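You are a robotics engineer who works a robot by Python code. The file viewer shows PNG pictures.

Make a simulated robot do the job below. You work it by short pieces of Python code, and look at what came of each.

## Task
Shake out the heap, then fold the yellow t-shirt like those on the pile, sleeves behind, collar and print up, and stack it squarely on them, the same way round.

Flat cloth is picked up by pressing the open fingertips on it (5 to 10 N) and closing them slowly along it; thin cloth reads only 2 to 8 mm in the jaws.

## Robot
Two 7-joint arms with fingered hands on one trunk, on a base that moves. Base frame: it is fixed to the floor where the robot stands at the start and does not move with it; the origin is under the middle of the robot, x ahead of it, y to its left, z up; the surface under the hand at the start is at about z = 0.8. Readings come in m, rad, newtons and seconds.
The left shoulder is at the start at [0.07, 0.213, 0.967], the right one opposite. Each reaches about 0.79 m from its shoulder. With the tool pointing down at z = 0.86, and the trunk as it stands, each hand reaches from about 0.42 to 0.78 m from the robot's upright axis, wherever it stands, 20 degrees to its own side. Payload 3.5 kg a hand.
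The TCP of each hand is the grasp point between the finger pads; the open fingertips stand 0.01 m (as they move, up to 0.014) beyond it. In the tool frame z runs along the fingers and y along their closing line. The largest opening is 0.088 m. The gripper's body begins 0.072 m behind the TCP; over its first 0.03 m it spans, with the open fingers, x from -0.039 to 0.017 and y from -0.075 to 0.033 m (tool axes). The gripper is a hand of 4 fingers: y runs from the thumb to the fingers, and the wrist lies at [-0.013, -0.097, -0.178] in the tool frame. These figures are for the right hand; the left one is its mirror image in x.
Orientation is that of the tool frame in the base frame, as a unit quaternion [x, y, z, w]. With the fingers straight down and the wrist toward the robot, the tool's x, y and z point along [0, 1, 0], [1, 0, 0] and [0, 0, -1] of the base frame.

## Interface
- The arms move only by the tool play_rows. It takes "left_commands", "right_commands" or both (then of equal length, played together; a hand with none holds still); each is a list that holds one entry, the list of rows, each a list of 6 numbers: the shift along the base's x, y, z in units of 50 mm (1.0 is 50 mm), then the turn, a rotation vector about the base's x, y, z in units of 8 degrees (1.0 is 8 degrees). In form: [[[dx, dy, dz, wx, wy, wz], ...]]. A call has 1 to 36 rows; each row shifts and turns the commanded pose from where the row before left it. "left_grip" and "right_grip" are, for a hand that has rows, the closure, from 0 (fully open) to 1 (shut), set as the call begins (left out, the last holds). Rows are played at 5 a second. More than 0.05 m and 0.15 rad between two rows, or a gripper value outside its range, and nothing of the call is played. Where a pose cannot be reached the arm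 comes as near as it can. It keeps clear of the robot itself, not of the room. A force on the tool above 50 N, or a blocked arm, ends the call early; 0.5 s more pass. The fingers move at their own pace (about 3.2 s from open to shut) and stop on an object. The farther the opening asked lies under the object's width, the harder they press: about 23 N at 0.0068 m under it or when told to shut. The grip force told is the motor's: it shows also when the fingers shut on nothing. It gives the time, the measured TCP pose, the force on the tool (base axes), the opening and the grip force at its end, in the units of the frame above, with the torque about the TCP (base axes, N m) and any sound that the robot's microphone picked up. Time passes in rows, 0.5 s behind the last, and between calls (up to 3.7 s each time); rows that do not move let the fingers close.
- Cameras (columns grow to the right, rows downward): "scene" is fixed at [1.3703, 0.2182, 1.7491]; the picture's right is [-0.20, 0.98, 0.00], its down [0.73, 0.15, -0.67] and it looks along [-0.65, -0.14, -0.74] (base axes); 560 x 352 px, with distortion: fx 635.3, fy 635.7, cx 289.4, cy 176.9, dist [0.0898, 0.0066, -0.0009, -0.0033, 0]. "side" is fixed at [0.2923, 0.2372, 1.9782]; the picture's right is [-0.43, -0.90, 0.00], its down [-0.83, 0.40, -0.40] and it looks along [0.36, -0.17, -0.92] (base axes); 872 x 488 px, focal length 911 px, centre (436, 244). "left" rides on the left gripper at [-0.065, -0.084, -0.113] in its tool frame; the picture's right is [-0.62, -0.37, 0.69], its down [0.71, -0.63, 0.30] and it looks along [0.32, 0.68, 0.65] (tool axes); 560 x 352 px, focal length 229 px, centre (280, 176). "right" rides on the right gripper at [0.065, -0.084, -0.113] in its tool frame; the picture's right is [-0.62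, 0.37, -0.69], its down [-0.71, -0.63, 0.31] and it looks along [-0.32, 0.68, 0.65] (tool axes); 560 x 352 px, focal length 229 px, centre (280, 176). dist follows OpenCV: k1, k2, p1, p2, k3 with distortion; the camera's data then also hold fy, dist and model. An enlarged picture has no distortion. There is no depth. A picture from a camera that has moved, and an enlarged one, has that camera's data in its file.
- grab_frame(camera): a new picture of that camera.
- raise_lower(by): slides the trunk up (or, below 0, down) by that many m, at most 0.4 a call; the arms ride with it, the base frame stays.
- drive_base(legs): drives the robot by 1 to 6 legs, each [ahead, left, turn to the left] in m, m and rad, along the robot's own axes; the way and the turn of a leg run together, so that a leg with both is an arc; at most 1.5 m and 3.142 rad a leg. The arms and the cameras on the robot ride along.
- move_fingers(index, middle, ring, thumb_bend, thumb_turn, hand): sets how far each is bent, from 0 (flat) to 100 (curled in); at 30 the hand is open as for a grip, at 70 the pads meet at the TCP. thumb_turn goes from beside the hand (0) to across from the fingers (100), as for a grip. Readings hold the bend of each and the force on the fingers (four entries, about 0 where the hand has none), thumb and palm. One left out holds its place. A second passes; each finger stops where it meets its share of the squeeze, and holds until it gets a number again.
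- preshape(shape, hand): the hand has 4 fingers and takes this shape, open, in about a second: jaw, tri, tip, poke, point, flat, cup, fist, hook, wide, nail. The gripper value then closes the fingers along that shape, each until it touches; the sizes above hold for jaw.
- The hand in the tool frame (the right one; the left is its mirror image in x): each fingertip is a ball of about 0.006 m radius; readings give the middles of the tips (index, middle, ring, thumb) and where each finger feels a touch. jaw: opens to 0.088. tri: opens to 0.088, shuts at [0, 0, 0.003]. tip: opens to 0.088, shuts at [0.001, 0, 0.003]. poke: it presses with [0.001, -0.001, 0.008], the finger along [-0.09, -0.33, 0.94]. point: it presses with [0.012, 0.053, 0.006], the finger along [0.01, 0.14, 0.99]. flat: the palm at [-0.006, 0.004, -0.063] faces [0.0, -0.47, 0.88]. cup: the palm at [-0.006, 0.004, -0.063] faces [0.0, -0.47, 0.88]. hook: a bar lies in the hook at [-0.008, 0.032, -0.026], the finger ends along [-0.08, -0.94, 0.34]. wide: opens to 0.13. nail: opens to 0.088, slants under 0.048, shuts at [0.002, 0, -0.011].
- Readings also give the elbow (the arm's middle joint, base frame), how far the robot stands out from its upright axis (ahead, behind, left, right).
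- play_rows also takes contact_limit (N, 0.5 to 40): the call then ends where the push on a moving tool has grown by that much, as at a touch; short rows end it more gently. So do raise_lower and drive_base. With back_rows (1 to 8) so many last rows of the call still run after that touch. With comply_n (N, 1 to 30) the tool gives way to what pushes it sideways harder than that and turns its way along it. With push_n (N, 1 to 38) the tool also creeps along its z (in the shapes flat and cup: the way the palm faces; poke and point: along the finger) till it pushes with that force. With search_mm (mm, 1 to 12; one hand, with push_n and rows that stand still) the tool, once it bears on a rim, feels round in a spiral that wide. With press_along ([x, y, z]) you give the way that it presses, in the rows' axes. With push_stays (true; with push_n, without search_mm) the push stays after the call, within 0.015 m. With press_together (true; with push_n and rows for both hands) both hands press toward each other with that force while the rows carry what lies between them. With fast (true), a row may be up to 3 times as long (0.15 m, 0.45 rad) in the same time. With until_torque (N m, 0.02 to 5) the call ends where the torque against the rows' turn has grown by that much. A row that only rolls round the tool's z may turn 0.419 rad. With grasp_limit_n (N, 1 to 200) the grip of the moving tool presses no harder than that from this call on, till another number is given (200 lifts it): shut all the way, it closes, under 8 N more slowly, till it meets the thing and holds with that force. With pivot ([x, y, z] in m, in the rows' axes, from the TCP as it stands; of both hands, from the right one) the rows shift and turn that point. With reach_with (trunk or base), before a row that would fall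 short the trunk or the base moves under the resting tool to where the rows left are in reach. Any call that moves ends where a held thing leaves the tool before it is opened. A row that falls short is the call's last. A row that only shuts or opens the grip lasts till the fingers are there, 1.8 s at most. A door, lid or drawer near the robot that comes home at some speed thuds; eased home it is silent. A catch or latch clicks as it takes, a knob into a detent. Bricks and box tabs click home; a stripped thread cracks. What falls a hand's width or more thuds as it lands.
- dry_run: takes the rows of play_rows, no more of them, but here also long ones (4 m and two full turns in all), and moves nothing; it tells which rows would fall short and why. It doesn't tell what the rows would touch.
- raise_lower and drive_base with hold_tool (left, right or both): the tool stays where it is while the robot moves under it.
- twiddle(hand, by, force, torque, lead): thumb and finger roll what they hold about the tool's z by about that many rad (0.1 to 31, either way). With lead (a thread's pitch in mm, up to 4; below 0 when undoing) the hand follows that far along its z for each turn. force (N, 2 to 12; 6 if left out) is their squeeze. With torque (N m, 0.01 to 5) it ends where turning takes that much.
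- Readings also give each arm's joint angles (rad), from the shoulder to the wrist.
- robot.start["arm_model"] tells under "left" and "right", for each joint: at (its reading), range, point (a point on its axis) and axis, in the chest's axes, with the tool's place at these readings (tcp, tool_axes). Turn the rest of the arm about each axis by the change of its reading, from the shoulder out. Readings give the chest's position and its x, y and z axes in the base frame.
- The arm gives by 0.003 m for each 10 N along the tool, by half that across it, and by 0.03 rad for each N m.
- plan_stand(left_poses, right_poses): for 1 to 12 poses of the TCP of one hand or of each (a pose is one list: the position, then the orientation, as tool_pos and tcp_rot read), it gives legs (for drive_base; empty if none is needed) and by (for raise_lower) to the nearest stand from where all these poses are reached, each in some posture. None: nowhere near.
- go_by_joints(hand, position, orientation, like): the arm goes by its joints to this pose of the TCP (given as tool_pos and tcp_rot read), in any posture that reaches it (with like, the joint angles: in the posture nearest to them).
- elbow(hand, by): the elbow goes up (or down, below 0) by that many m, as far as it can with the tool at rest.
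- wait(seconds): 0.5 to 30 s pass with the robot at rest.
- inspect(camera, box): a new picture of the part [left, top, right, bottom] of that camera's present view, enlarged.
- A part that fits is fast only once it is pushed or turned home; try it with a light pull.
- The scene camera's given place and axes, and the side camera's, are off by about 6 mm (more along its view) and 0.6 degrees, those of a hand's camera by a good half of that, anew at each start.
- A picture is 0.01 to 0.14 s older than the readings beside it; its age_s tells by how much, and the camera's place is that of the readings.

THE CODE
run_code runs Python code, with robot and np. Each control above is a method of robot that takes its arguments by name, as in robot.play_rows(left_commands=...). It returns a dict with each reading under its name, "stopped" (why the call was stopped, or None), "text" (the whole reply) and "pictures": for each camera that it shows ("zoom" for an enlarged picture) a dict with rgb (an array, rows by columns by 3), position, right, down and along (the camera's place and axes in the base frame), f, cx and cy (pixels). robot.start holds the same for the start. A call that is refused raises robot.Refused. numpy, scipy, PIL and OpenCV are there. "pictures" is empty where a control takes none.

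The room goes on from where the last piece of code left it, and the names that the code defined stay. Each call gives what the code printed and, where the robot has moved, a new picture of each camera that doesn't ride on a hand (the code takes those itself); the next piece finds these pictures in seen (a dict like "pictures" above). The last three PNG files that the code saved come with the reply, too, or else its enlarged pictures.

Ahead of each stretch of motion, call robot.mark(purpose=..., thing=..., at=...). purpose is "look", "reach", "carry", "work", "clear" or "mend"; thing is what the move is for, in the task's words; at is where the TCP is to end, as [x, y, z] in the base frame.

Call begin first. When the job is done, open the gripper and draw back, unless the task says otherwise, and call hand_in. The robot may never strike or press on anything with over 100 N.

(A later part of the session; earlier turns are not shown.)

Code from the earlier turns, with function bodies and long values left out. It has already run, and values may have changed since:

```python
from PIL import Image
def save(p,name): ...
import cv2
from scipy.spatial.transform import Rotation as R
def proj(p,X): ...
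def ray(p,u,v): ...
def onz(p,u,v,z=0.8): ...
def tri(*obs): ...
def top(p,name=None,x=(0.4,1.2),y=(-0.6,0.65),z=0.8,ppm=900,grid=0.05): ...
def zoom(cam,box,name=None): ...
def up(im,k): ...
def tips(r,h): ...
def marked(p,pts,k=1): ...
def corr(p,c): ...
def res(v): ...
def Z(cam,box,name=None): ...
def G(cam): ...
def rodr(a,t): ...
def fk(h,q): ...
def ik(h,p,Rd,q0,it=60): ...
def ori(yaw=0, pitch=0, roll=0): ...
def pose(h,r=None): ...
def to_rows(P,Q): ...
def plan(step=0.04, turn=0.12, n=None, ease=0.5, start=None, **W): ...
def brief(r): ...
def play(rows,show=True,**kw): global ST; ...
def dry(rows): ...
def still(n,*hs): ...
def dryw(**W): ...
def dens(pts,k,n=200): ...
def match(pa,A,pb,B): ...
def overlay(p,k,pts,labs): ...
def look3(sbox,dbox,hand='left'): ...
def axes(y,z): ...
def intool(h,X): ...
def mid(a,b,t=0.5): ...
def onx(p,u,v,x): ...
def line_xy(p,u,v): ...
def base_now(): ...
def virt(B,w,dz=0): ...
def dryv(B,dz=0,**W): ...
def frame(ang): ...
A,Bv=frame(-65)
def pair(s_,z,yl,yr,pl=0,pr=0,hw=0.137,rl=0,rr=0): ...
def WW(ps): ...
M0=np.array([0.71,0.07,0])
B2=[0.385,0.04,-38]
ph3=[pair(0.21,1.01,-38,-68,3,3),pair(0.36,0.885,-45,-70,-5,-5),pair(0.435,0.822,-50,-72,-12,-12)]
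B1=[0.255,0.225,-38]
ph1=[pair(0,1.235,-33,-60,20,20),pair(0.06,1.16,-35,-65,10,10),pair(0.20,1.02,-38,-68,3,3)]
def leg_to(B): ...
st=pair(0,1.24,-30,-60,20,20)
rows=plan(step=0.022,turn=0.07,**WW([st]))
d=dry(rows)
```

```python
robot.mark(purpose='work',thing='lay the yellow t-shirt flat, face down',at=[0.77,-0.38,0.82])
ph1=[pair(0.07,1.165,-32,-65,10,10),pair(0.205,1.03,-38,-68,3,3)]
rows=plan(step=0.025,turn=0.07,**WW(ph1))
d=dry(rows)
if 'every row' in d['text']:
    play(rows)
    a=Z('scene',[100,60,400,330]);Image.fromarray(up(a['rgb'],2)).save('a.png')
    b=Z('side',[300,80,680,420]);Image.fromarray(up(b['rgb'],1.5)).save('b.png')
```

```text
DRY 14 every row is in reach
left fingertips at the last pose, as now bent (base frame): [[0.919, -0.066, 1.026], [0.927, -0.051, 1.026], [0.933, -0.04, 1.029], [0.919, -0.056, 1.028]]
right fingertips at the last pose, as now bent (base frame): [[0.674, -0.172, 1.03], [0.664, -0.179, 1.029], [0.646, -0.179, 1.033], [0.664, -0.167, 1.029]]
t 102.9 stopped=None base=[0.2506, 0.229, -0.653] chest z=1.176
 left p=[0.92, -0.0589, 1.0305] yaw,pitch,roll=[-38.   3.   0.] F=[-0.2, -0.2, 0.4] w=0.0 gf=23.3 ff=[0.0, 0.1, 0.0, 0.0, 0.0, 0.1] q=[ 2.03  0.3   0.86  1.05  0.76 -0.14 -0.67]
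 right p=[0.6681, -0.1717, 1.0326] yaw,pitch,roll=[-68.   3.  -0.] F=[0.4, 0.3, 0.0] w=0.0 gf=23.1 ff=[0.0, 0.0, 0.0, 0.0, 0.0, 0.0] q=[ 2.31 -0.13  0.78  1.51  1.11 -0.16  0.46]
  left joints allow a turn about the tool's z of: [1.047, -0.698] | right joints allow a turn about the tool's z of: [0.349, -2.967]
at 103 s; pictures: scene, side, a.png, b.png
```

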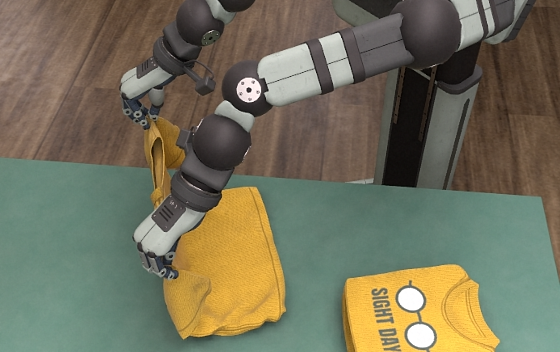

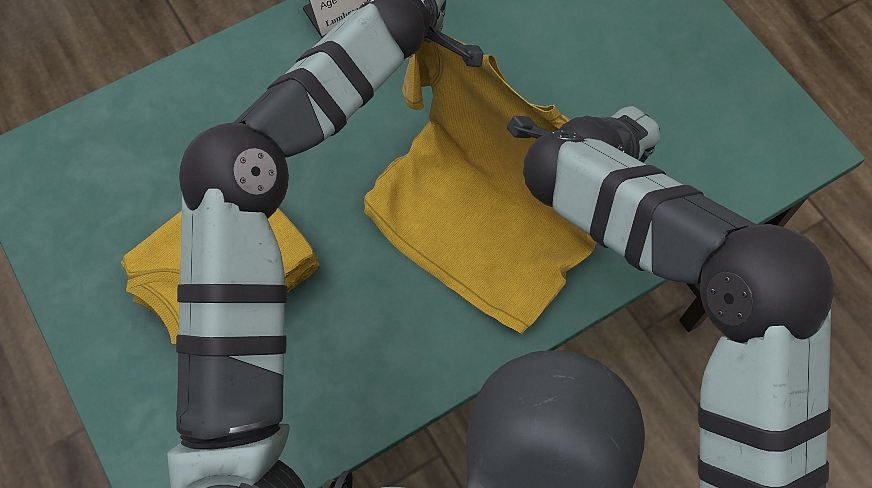

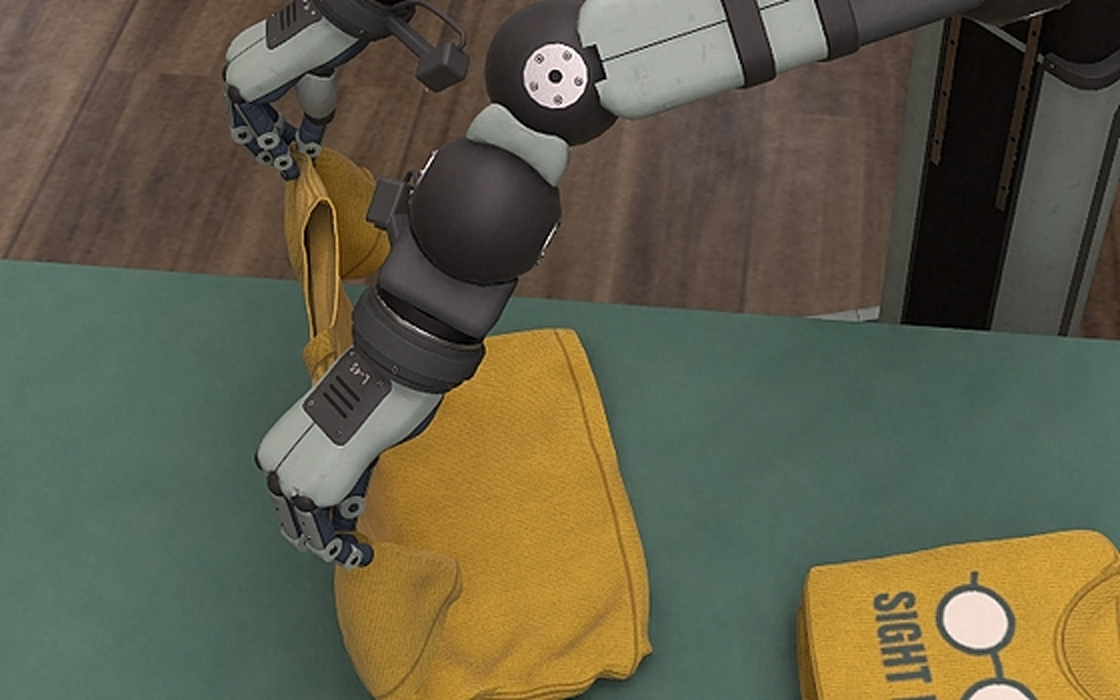

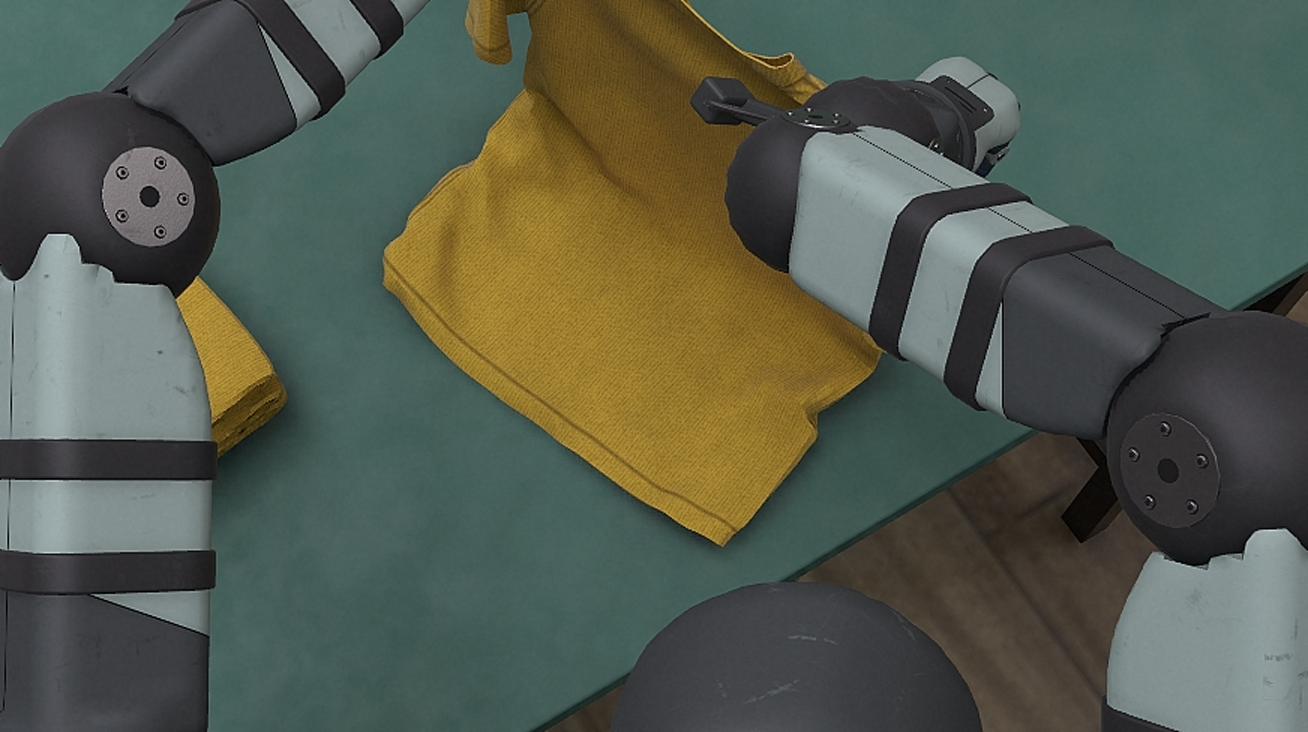

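```python
c1=onz(b,385/1.5,280/1.5,0.805);c2=onz(b,724/1.5,546/1.5,0.805);print(c1,c2,np.linalg.norm(c1-c2),((c1+c2)/2-M0)@A,((c1+c2)/2-M0)@Bv)
B2=[0.39,0.035,-38]
ph3=[pair(0.205,1.03,-38,-68,3,3),pair(0.36,0.895,-48,-70,-5,-5),pair(0.445,0.822,-55,-72,-15,-15)]
d=dryv(B2,**WW(ph3))
if 'every row' in d['text']:
    ST=robot.drive_base(legs=[leg_to(B2)],hold_tool='both');brief(ST);print(base_now())
```

```text
[0.8382 0.0887 0.805 ] [ 0.5789 -0.0293  0.805 ] 0.2848251309796706 0.035911782220666225 -0.018341110395192928
DRYV [0.39, 0.035, -38] left hand would fall short: row 3 (row 3: the arm is stretched; short by 0.011 m and 0.017 rad; the last pose is in reach with the trunk moved by -0.05 m; with reach_with the robot looks for a place from which the rows are in reach) | right hand would fall short: row 1 (row 1: the arm would meet the robot's body; short by 0.023 m and 0.0 rad; another posture of the arm reaches the last pose; with reach_with the robot looks for a place from which the rows are in reach)
at 105 s; pictures: scene, side
```

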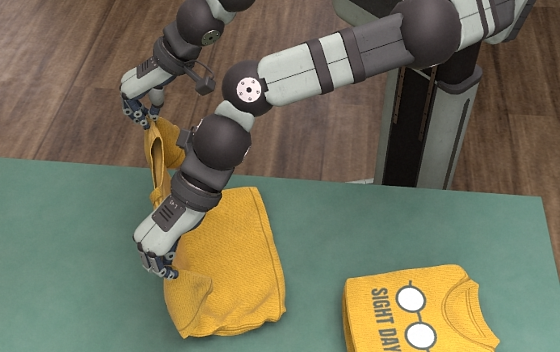

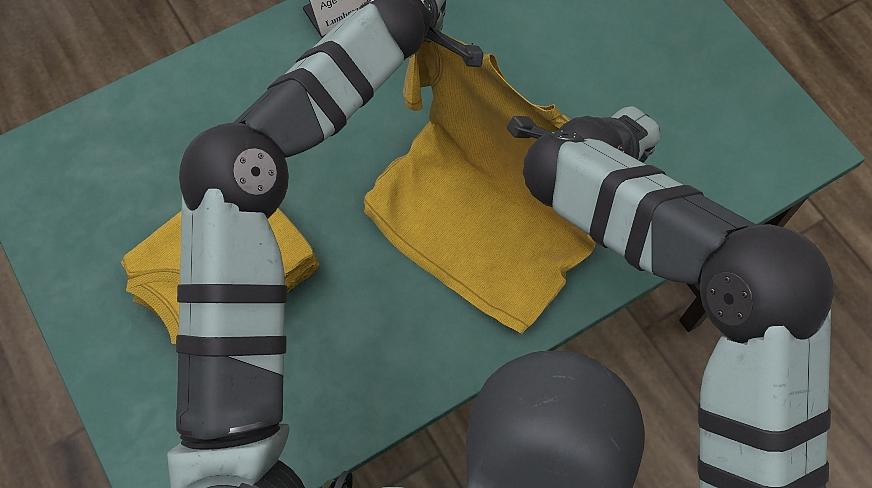

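```python
for B2 in ([0.385,0.045,-38],[0.39,0.06,-42],[0.38,0.04,-34],[0.40,0.08,-45]):
    ph3=[pair(0.205,1.03,-38,-68,3,3),pair(0.36,0.895,-45,-70,-2,-5),pair(0.437,0.822,-50,-72,-6,-12)]
    d=dryv(B2,**WW(ph3))
```

```text
DRYV [0.385, 0.045, -38] every row is in reach
DRYV [0.39, 0.06, -42] every row is in reach
DRYV [0.38, 0.04, -34] every row is in reach
DRYV [0.4, 0.08, -45] every row is in reach
at 105 s; pictures: scene, side
```

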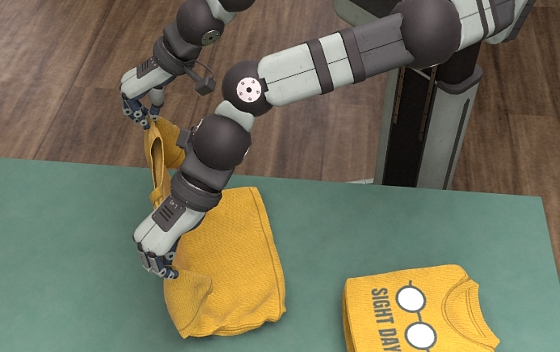

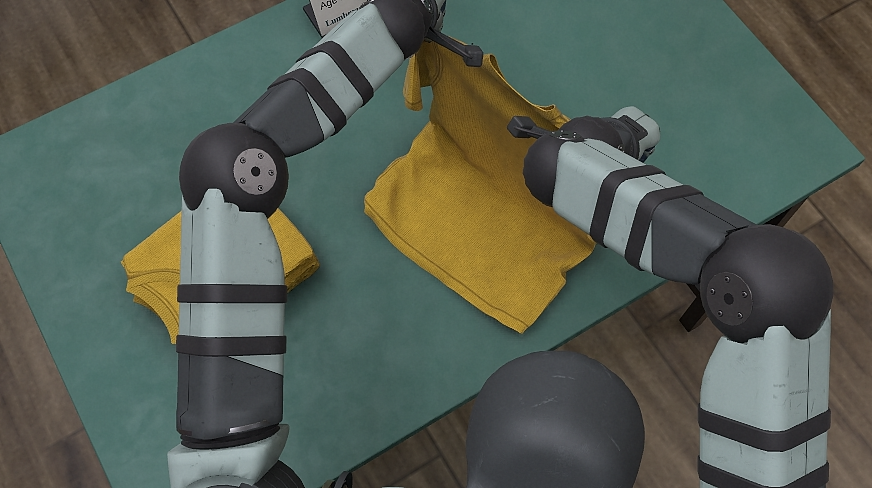

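```python
B2=[0.382,0.04,-35]
ST=robot.drive_base(legs=[leg_to(B2)],hold_tool='both');brief(ST);print(base_now())
ph3=[pair(0.345,0.915,-48,-68,-2,-5),pair(0.437,0.825,-55,-68,-6,-12)]
rows=plan(step=0.022,turn=0.07,**WW(ph3));d=dry(rows)
```

```text
t 110.6 stopped=None base=[0.3838, 0.0407, -0.606] chest z=1.176
 left p=[0.9234, -0.0544, 1.0298] yaw,pitch,roll=[-38.   3.   0.] F=[0.0, -0.1, 0.2] w=0.0 gf=23.0 ff=[0.0, 0.0, 0.0, 0.1, 0.0, 0.0] q=[ 2.4   0.87  0.86  2.14  0.96  0.24 -0.46]
 right p=[0.6712, -0.17, 1.0326] yaw,pitch,roll=[-68.   3.  -0.] F=[0.2, 0.3, -0.1] w=0.0 gf=22.3 ff=[0.0, 0.0, 0.0, 0.0, 0.0, 0.0] q=[ 2.54 -0.24  1.26  2.15  1.33 -0.34  1.19]
  
[  0.3832   0.0421 -34.6611]
DRY 17 every row is in reach
left fingertips at the last pose, as now bent (base frame): [[1.015, -0.274, 0.821], [1.026, -0.263, 0.821], [1.036, -0.254, 0.824], [1.018, -0.266, 0.824]]
right fingertips at the last pose, as now bent (base frame): [[0.776, -0.382, 0.822], [0.766, -0.39, 0.82], [0.748, -0.392, 0.825], [0.766, -0.379, 0.823]]
at 111 s; pictures: scene, side
```

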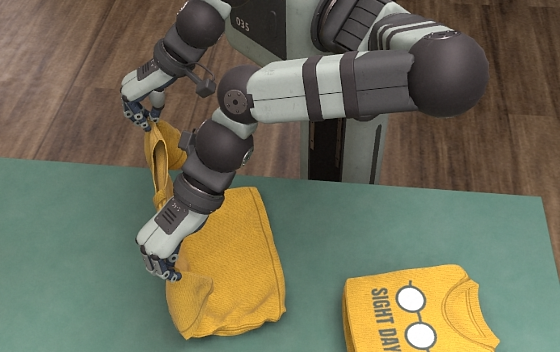

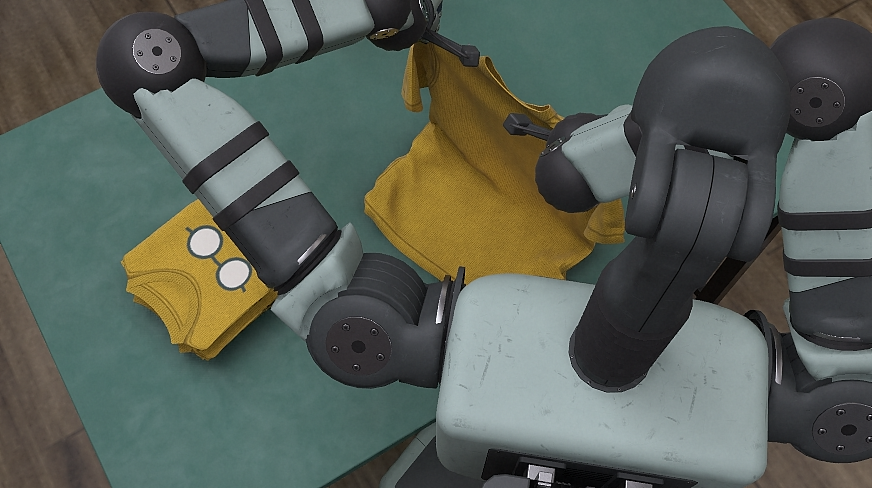

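```python
ph3=[pair(0.33,0.93,-48,-68,-2,-5),pair(0.418,0.855,-55,-68,-8,-14)]
rows=plan(step=0.022,turn=0.07,**WW(ph3));d=dry(rows)
if 'every row' in d['text']:
    play(rows)
    a=Z('scene',[0,100,340,352]);Image.fromarray(up(a['rgb'],2)).save('a.png')
    pr=G('right');pl=G('left');Image.fromarray(np.vstack([up(pr['rgb'],2),up(pl['rgb'],2)])).save('b.png')
```

```text
DRY 15 every row is in reach
left fingertips at the last pose, as now bent (base frame): [[1.007, -0.257, 0.851], [1.018, -0.245, 0.851], [1.028, -0.237, 0.854], [1.009, -0.248, 0.853]]
right fingertips at the last pose, as now bent (base frame): [[0.768, -0.365, 0.852], [0.758, -0.373, 0.85], [0.74, -0.375, 0.855], [0.758, -0.362, 0.853]]
t 116.8 stopped=None base=[0.3838, 0.0408, -0.606] chest z=1.176
 left p=[1.0106, -0.2527, 0.8546] yaw,pitch,roll=[-55.  -8.   0.] F=[-0.2, 0.0, 0.2] w=0.0 gf=23.0 ff=[0.0, 0.0, 0.0, 0.0, 0.0, 0.0] q=[ 1.62  0.07  0.74  0.66  0.52 -0.39 -0.91]
 right p=[0.7619, -0.3679, 0.8545] yaw,pitch,roll=[-68. -14.   0.] F=[0.4, 0.0, 0.2] w=0.0 gf=23.5 ff=[0.1, 0.0, 0.0, 0.0, 0.0, 0.0] q=[ 1.98  0.02  0.56  1.52  0.78 -0.09  0.48]
  left joints allow a turn about the tool's z of: [0.349, -0.524] | right joints allow a turn about the tool's z of: [0.873, -2.618]
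at 117 s; pictures: scene, side, a.png, b.png
```

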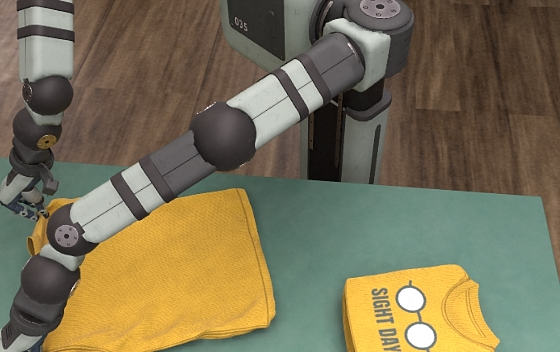

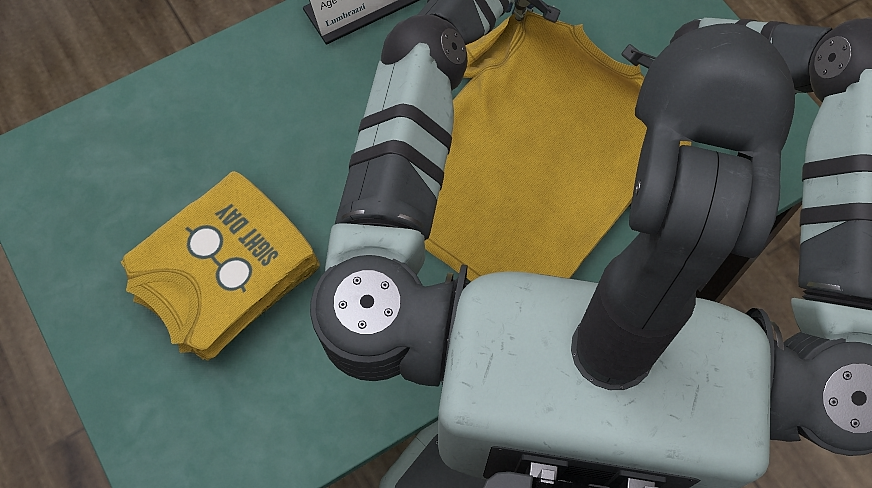

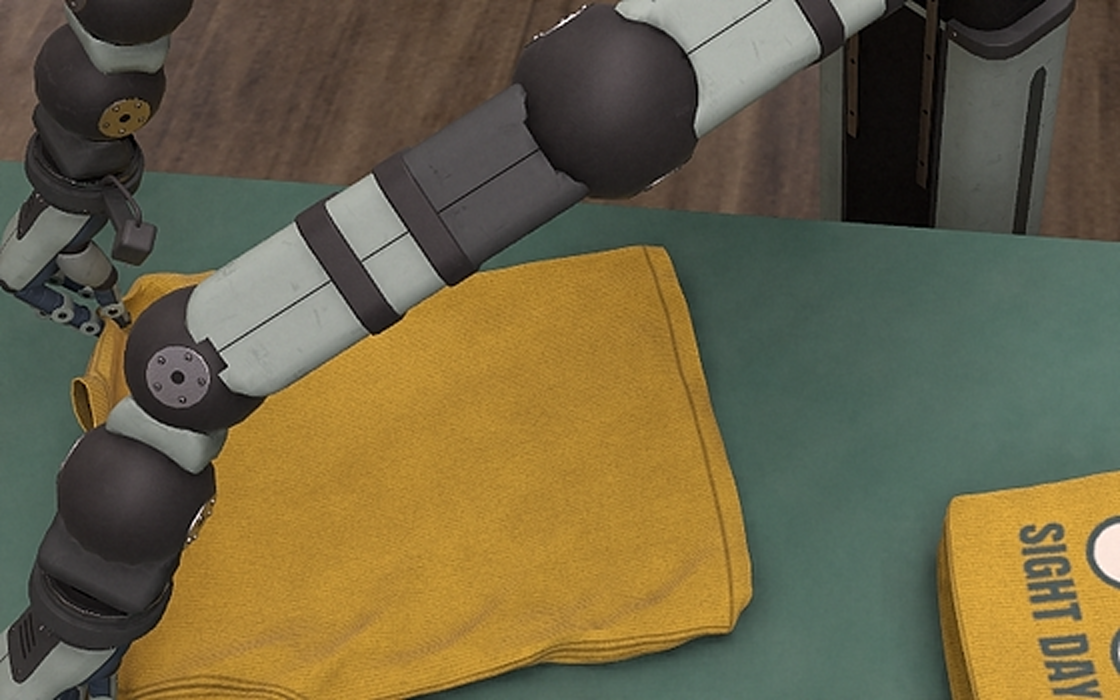

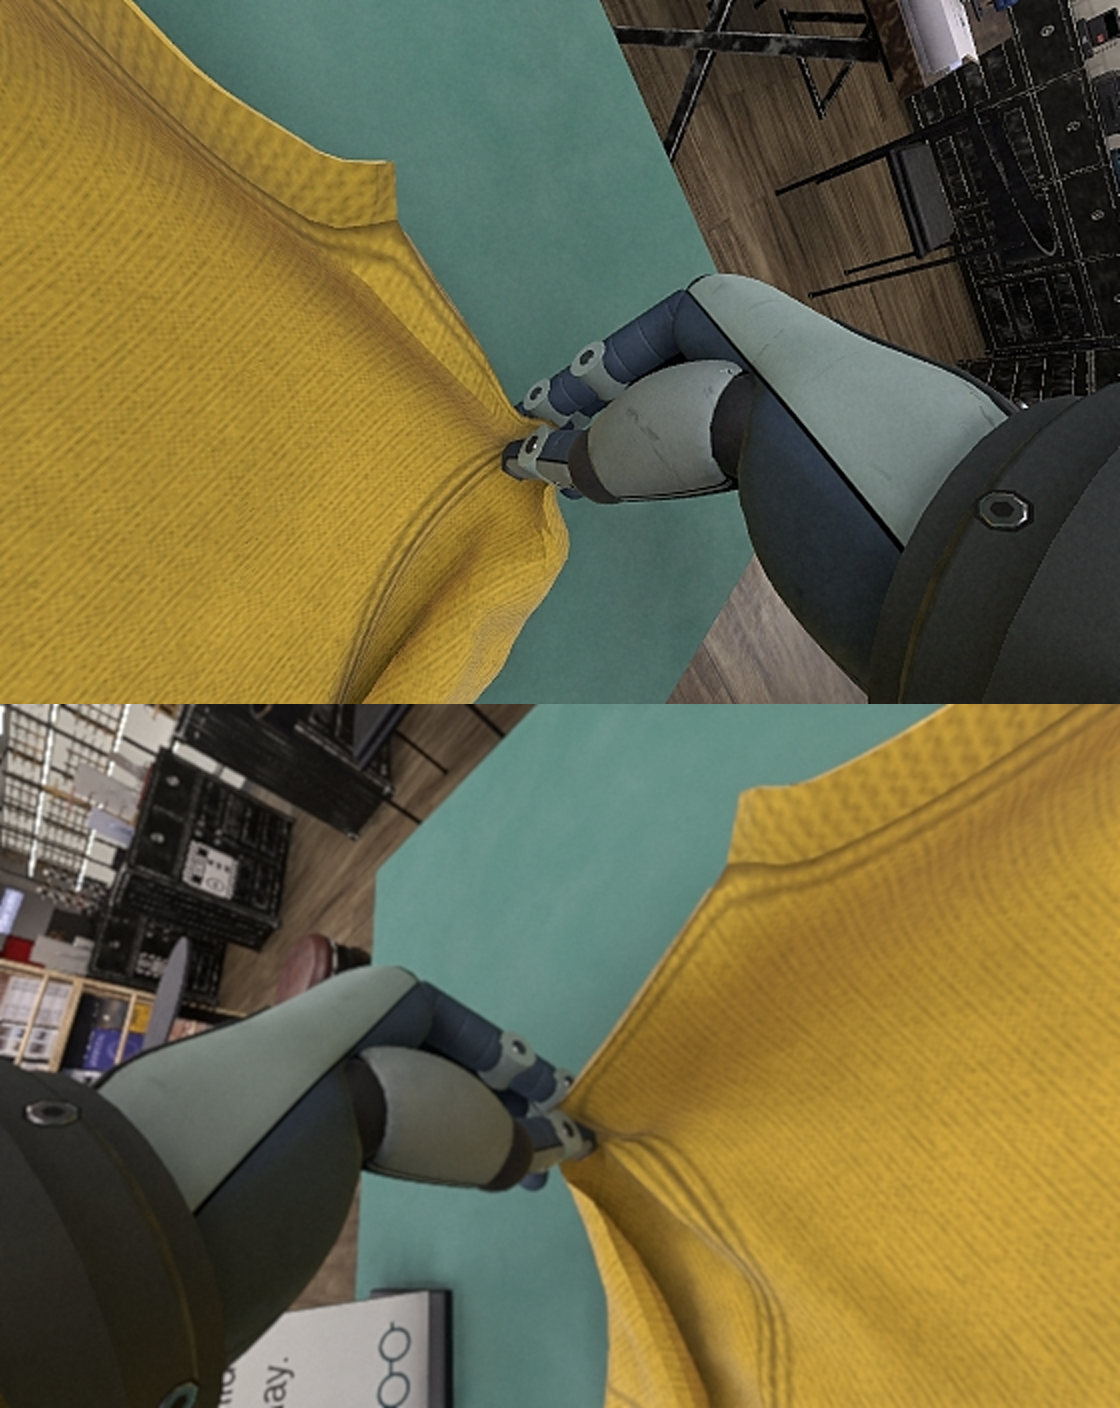

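```python
e1=pair(0.423,0.824,-55,-68,-10,-15)
rows=plan(step=0.015,**WW([e1]));d=dry(rows)
if 'every row' in d['text']:
    play(rows,show=False)
    robot.mark(purpose='clear',thing='yellow t-shirt',at=[0.75,-0.37,0.95])
    e2=pair(0.433,0.85,-55,-68,-5,-10)
    rows=plan(step=0.03,left=[e2[0],([0.93,-0.12,0.99],ori(-35,5))],right=[e2[1],([0.72,-0.40,0.99],ori(-40,5))])
    for h in rows: rows[h]=[[0.]*6]*5+rows[h]
    dry(rows)
    play(rows,left_grip=0.5,right_grip=0.5)
    pr=G('right');pl=G('left');Image.fromarray(np.vstack([up(pr['rgb'],2),up(pl['rgb'],2)])).save('b.png')
```

```text
DRY 3 every row is in reach
left fingertips at the last pose, as now bent (base frame): [[1.009, -0.26, 0.82], [1.021, -0.249, 0.82], [1.03, -0.239, 0.824], [1.012, -0.251, 0.823]]
right fingertips at the last pose, as now bent (base frame): [[0.771, -0.368, 0.821], [0.761, -0.376, 0.819], [0.743, -0.378, 0.825], [0.761, -0.365, 0.823]]
DRY 15 every row is in reach
left fingertips at the last pose, as now bent (base frame): [[0.929, -0.125, 0.987], [0.936, -0.111, 0.986], [0.941, -0.098, 0.989], [0.928, -0.116, 0.988]]
right fingertips at the last pose, as now bent (base frame): [[0.725, -0.395, 0.987], [0.721, -0.407, 0.986], [0.705, -0.416, 0.99], [0.715, -0.397, 0.986]]
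t 122.9 stopped=None base=[0.3838, 0.0408, -0.606] chest z=1.176
 left p=[0.9281, -0.1179, 0.9909] yaw,pitch,roll=[-35.   5.  -0.] F=[0.2, -0.1, 0.3] w=0.0441 gf=0.1 ff=[0.1, 0.0, 0.0, 0.0, 0.0, 0.1] q=[ 2.19  0.66  0.9   2.    0.9   0.37 -0.34]
 right p=[0.7206, -0.3988, 0.9896] yaw,pitch,roll=[-40.   5.  -0.] F=[0.2, -0.1, 0.3] w=0.0441 gf=0.0 ff=[0.1, 0.1, 0.1, 0.0, 0.0, 0.0] q=[2.45 0.27 0.47 2.06 0.6  0.29 0.06]
  left joints allow a turn about the tool's z of: [4.014, -2.094] | right joints allow a turn about the tool's z of: [1.92, -4.014]
at 123 s; pictures: scene, side, b.png
```

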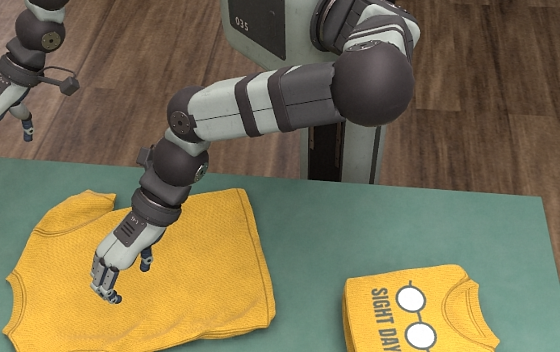

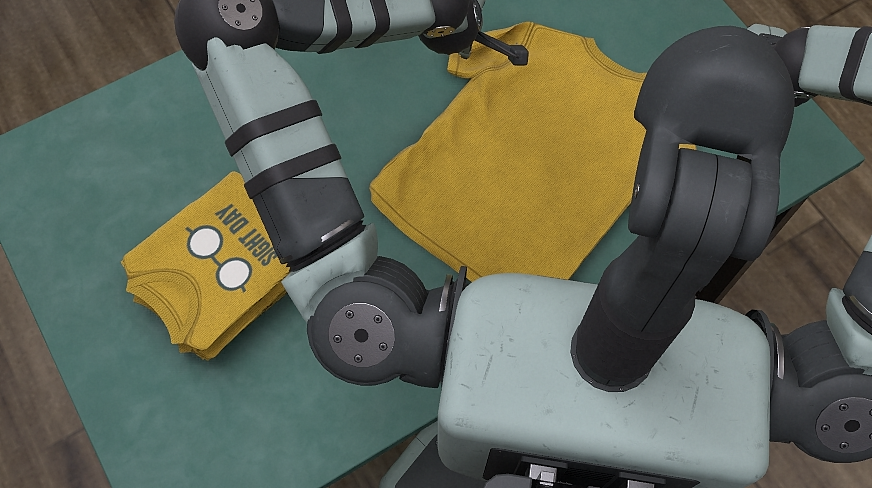

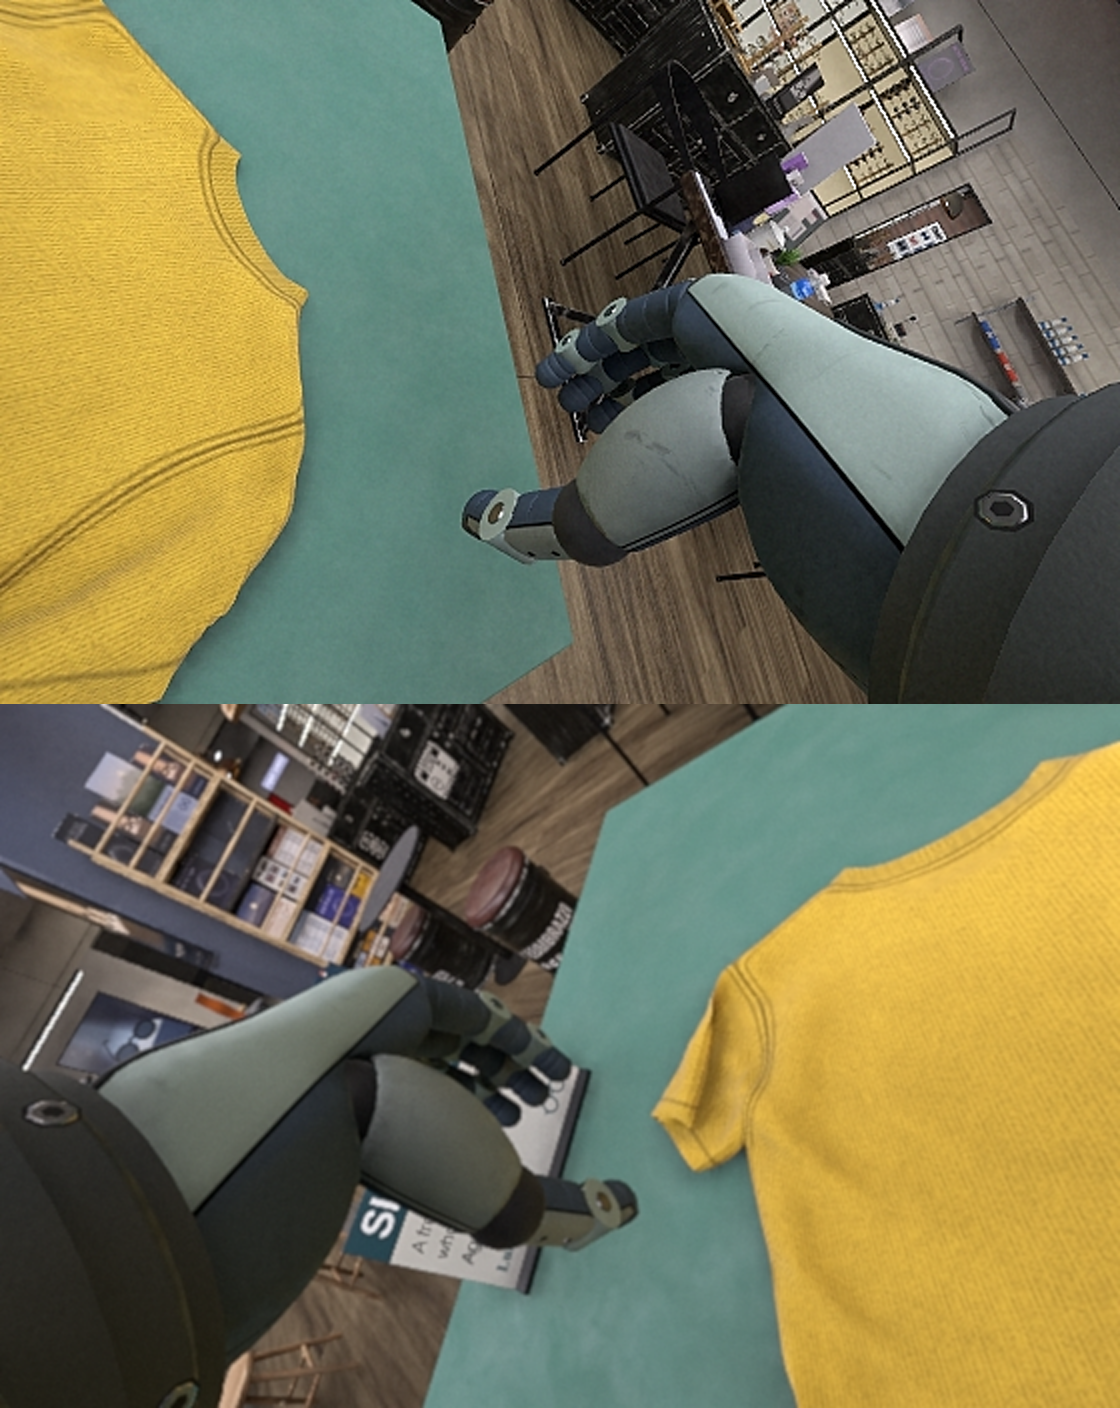

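```python
def hires(cam,boxes): return [Z(cam,b) for b in boxes]
def top_multi(ps,name=None,x=(0.52,1.14),y=(-0.52,0.18),z=0.805,ppm=1600,grid=0.05):
    W=int((y[1]-y[0])*ppm);H=int((x[1]-x[0])*ppm)
    uu,vv=np.meshgrid(np.arange(W),np.arange(H));X=np.stack([x[1]-vv/ppm,y[1]-uu/ppm,np.full(uu.shape,z)],-1)
    im=np.zeros((H,W,3),'uint8')
    for p in ps:
        m=proj(p,X).astype(np.float32);h,w=p['rgb'].shape[:2]
        ok=(m[...,0]>=1)&(m[...,0]<w-2)&(m[...,1]>=1)&(m[...,1]<h-2)&((X-p['position'])@p['along']>0)
        t=cv2.remap(p['rgb'].astype('uint8'),m[...,0],m[...,1],cv2.INTER_CUBIC);im[ok]=t[ok]
    ov=im.copy()
    gxs=np.arange(np.ceil(x[0]/grid)*grid,x[1],grid);gys=np.arange(np.ceil(y[0]/grid)*grid,y[1],grid)
    for gx in gxs: v=int(round((x[1]-gx)*ppm)); cv2.line(ov,(0,v),(W,v),(255,255,255),1)
    for gy in gys: u=int(round((y[1]-gy)*ppm)); cv2.line(ov,(u,0),(u,H),(255,255,255),1)
    im=cv2.addWeighted(ov,0.25,im,0.75,0)
    for gx in gxs: v=int(round((x[1]-gx)*ppm)); cv2.putText(im,'%.2f'%gx,(2,v+4),0,0.42,(255,255,255),1,cv2.LINE_AA)
    for gy in gys: u=int(round((y[1]-gy)*ppm)); cv2.putText(im,'%.2f'%gy,(u-18,12),0,0.4,(255,255,255),1,cv2.LINE_AA)
    if name: Image.fromarray(im).save(name)
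    return im
top_multi([G('side'),Z('side',[360,0,720,290])],'a.png')
top_multi([G('scene'),Z('scene',[0,170,290,352])],'b.png')
b=Z('side',[420,0,620,130]);Image.fromarray(up(b['rgb'],1.5)).save('c.png')
```

```text
at 123 s; pictures: a.png, b.png, c.png
```

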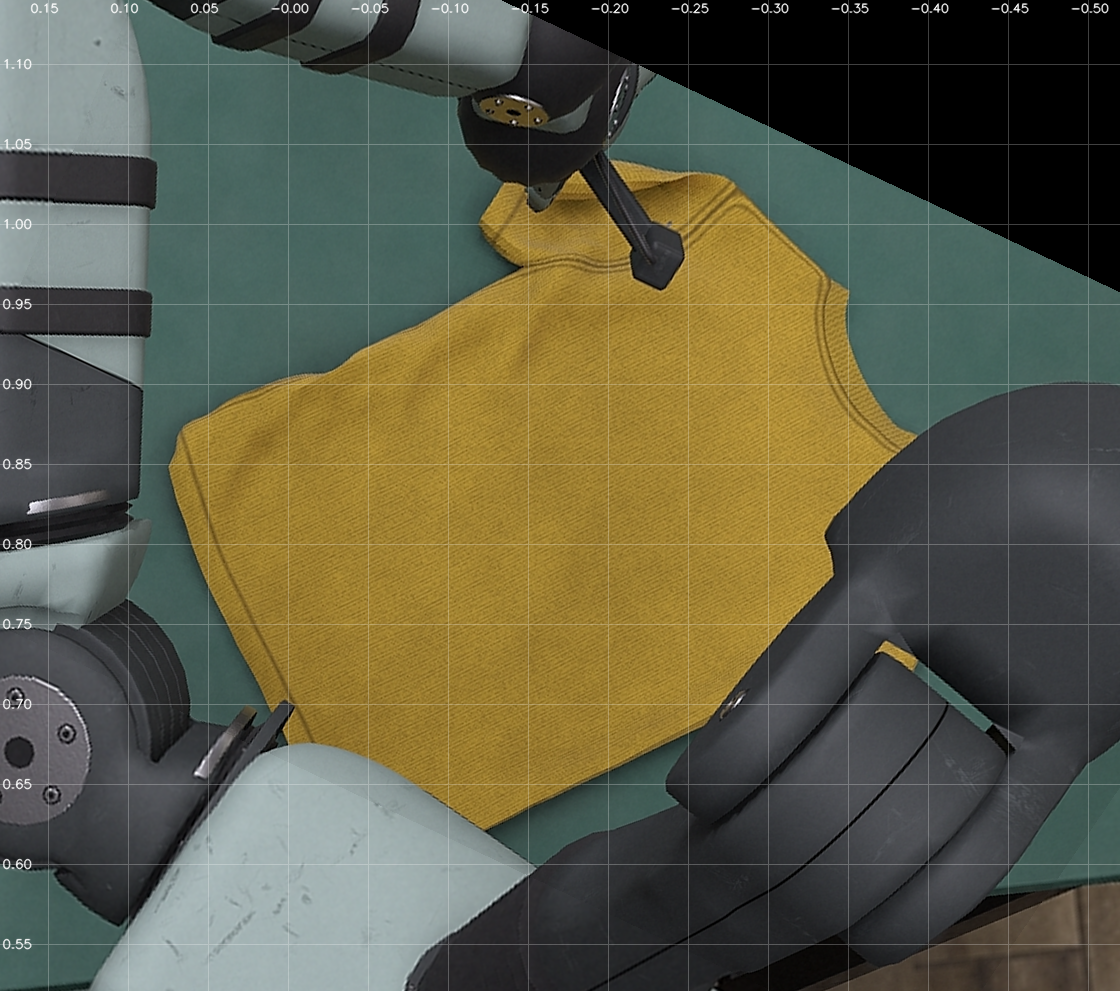

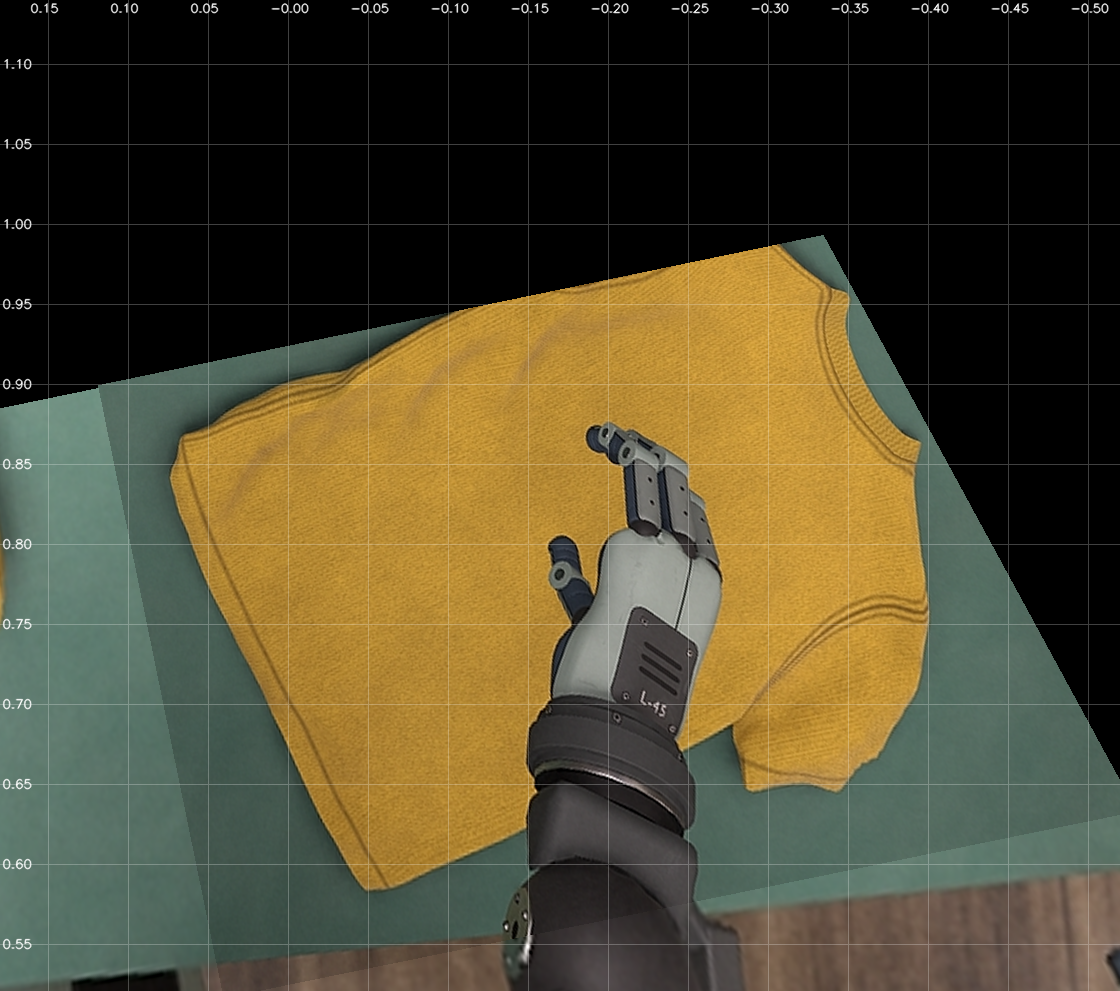

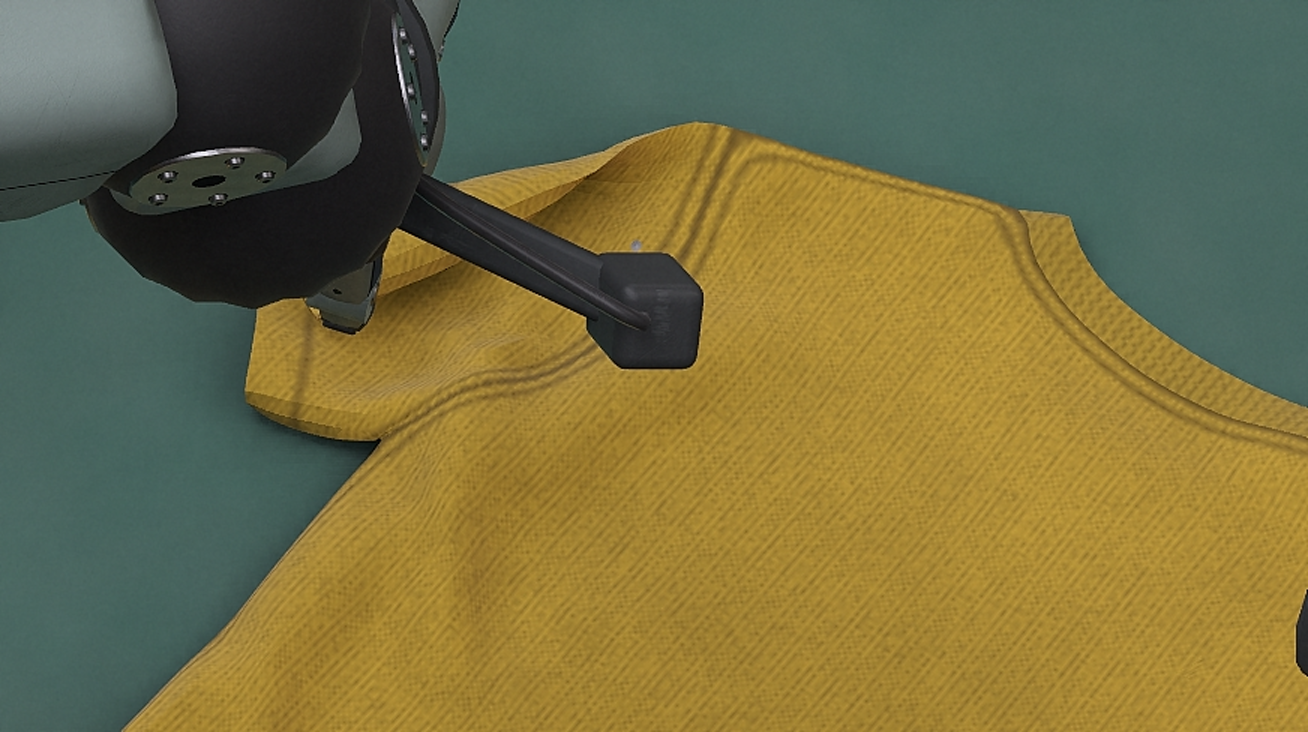

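```python
O=np.array([0.726,0.0095,0]);A,Bv=frame(-64.2)
def SP(s_,b_,z): return O+s_*A+b_*Bv+[0,0,z]
def sb(p): d=np.array(p)[:2]-O[:2];return np.round([d@A[:2],d@Bv[:2]],3)
nearL=[(SP(0.03,-0.147,0.86),ori(25)),(SP(0.03,-0.147,0.81),ori(25)),(SP(0.03,-0.10,0.86),ori(25,-8)),(SP(0.03,-0.045,0.825),ori(25,-20))]
nearR=[(SP(0.35,-0.185,0.86),ori(65)),(SP(0.35,-0.185,0.81),ori(65)),(SP(0.35,-0.10,0.89),ori(30,-8)),(SP(0.35,-0.005,0.825),ori(0,-20))]
farL=[(SP(0.03,0.147,0.86),ori(25)),(SP(0.03,0.147,0.81),ori(25)),(SP(0.03,0.10,0.86),ori(25,10)),(SP(0.03,0.045,0.825),ori(25,25))]
farR=[(SP(0.34,0.175,0.86),ori(0)),(SP(0.34,0.175,0.81),ori(0)),(SP(0.34,0.10,0.89),ori(25,10)),(SP(0.34,0.005,0.83),ori(50,25))]
for B in ([0.34,-0.25,15],[0.32,-0.28,18],[0.28,-0.27,15],[0.35,-0.22,10]):
    print('near',end=' ');dryv(B,left=nearL,right=nearR);print('far',end=' ');dryv(B,left=farL,right=farR)
```

```text
near DRYV [0.34, -0.25, 15] left hand would fall short: row 1, 2 (row 1: joint 4 at its end (1 is at the shoulder); short by 0.051 m and 0.035 rad; another posture of the arm reaches the last pose; with reach_with the robot looks for a place from which the rows are in reach)
far DRYV [0.34, -0.25, 15] every row is in reach
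near DRYV [0.32, -0.28, 18] every row is in reach
far DRYV [0.32, -0.28, 18] every row is in reach
near DRYV [0.28, -0.27, 15] every row is in reach
far DRYV [0.28, -0.27, 15] right hand would fall short: row 1, 2 (row 1: the arm is stretched; short by 0.006 m and 0.0 rad; another posture of the arm reaches the last pose; with reach_with the robot looks for a place from which the rows are in reach)
near DRYV [0.35, -0.22, 10] left hand would fall short: row 1, 2, 3 (row 1: joint 4 at its end (1 is at the shoulder); short by 0.096 m and 0.087 rad; another posture of the arm reaches the last pose; with reach_with the robot looks for a place from which the rows are in reach)
far DRYV [0.35, -0.22, 10] every row is in reach
at 123 s; pictures: scene, side
```

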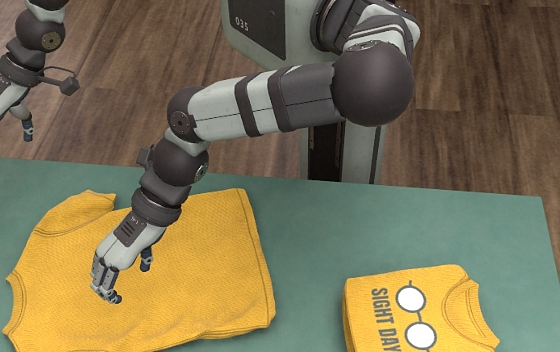

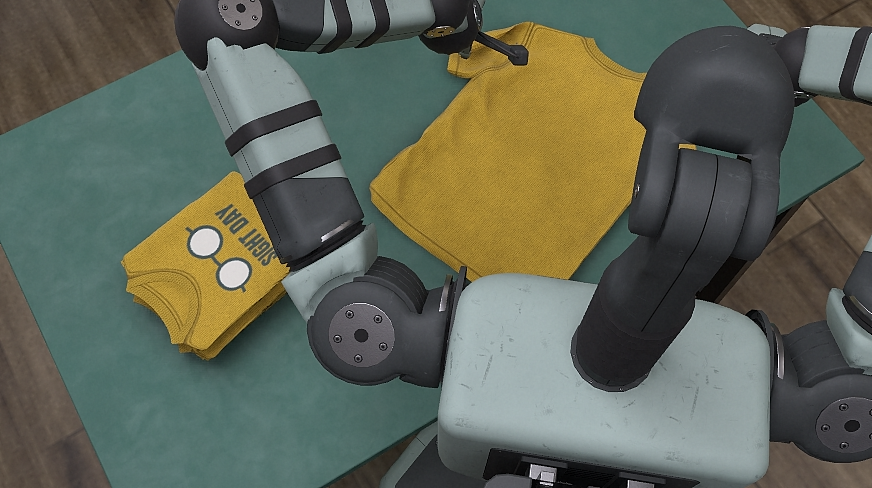

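```python
B3=[0.312,-0.28,18]
robot.mark(purpose='reach',thing='yellow t-shirt, near side and sleeve',at=list(map(float,SP(0.35,-0.185,0.81))))
ST=robot.drive_base(legs=[leg_to(B3)]);brief(ST);print(base_now())
top_multi([G('side'),Z('side',[360,0,720,290])],'a.png')
top_multi([G('scene'),Z('scene',[0,170,290,352])],'b.png')
a=Z('scene',[20,175,140,260]);Image.fromarray(up(a['rgb'],2)).save('c.png')
```

```text
t 126.2 stopped=None base=[0.3076, -0.2769, 0.322] chest z=1.176
 left p=[0.7673, 0.0664, 0.9906] yaw,pitch,roll=[18.  5. -0.] F=[-0.1, -0.1, 0.5] w=0.0441 gf=0.1 ff=[0.0, 0.0, 0.1, 0.0, 0.0, 0.1] q=[ 2.19  0.66  0.9   2.    0.9   0.36 -0.34]
 right p=[0.8672, -0.2692, 0.9893] yaw,pitch,roll=[13.  5. -0.] F=[-0.1, 0.0, 0.1] w=0.0441 gf=0.0 ff=[0.0, 0.0, 0.0, 0.0, 0.1, 0.0] q=[2.46 0.27 0.47 2.06 0.6  0.29 0.06]
  
[ 0.313  -0.2754 18.5002]
at 126 s; pictures: scene, side, a.png, b.png, c.png
```

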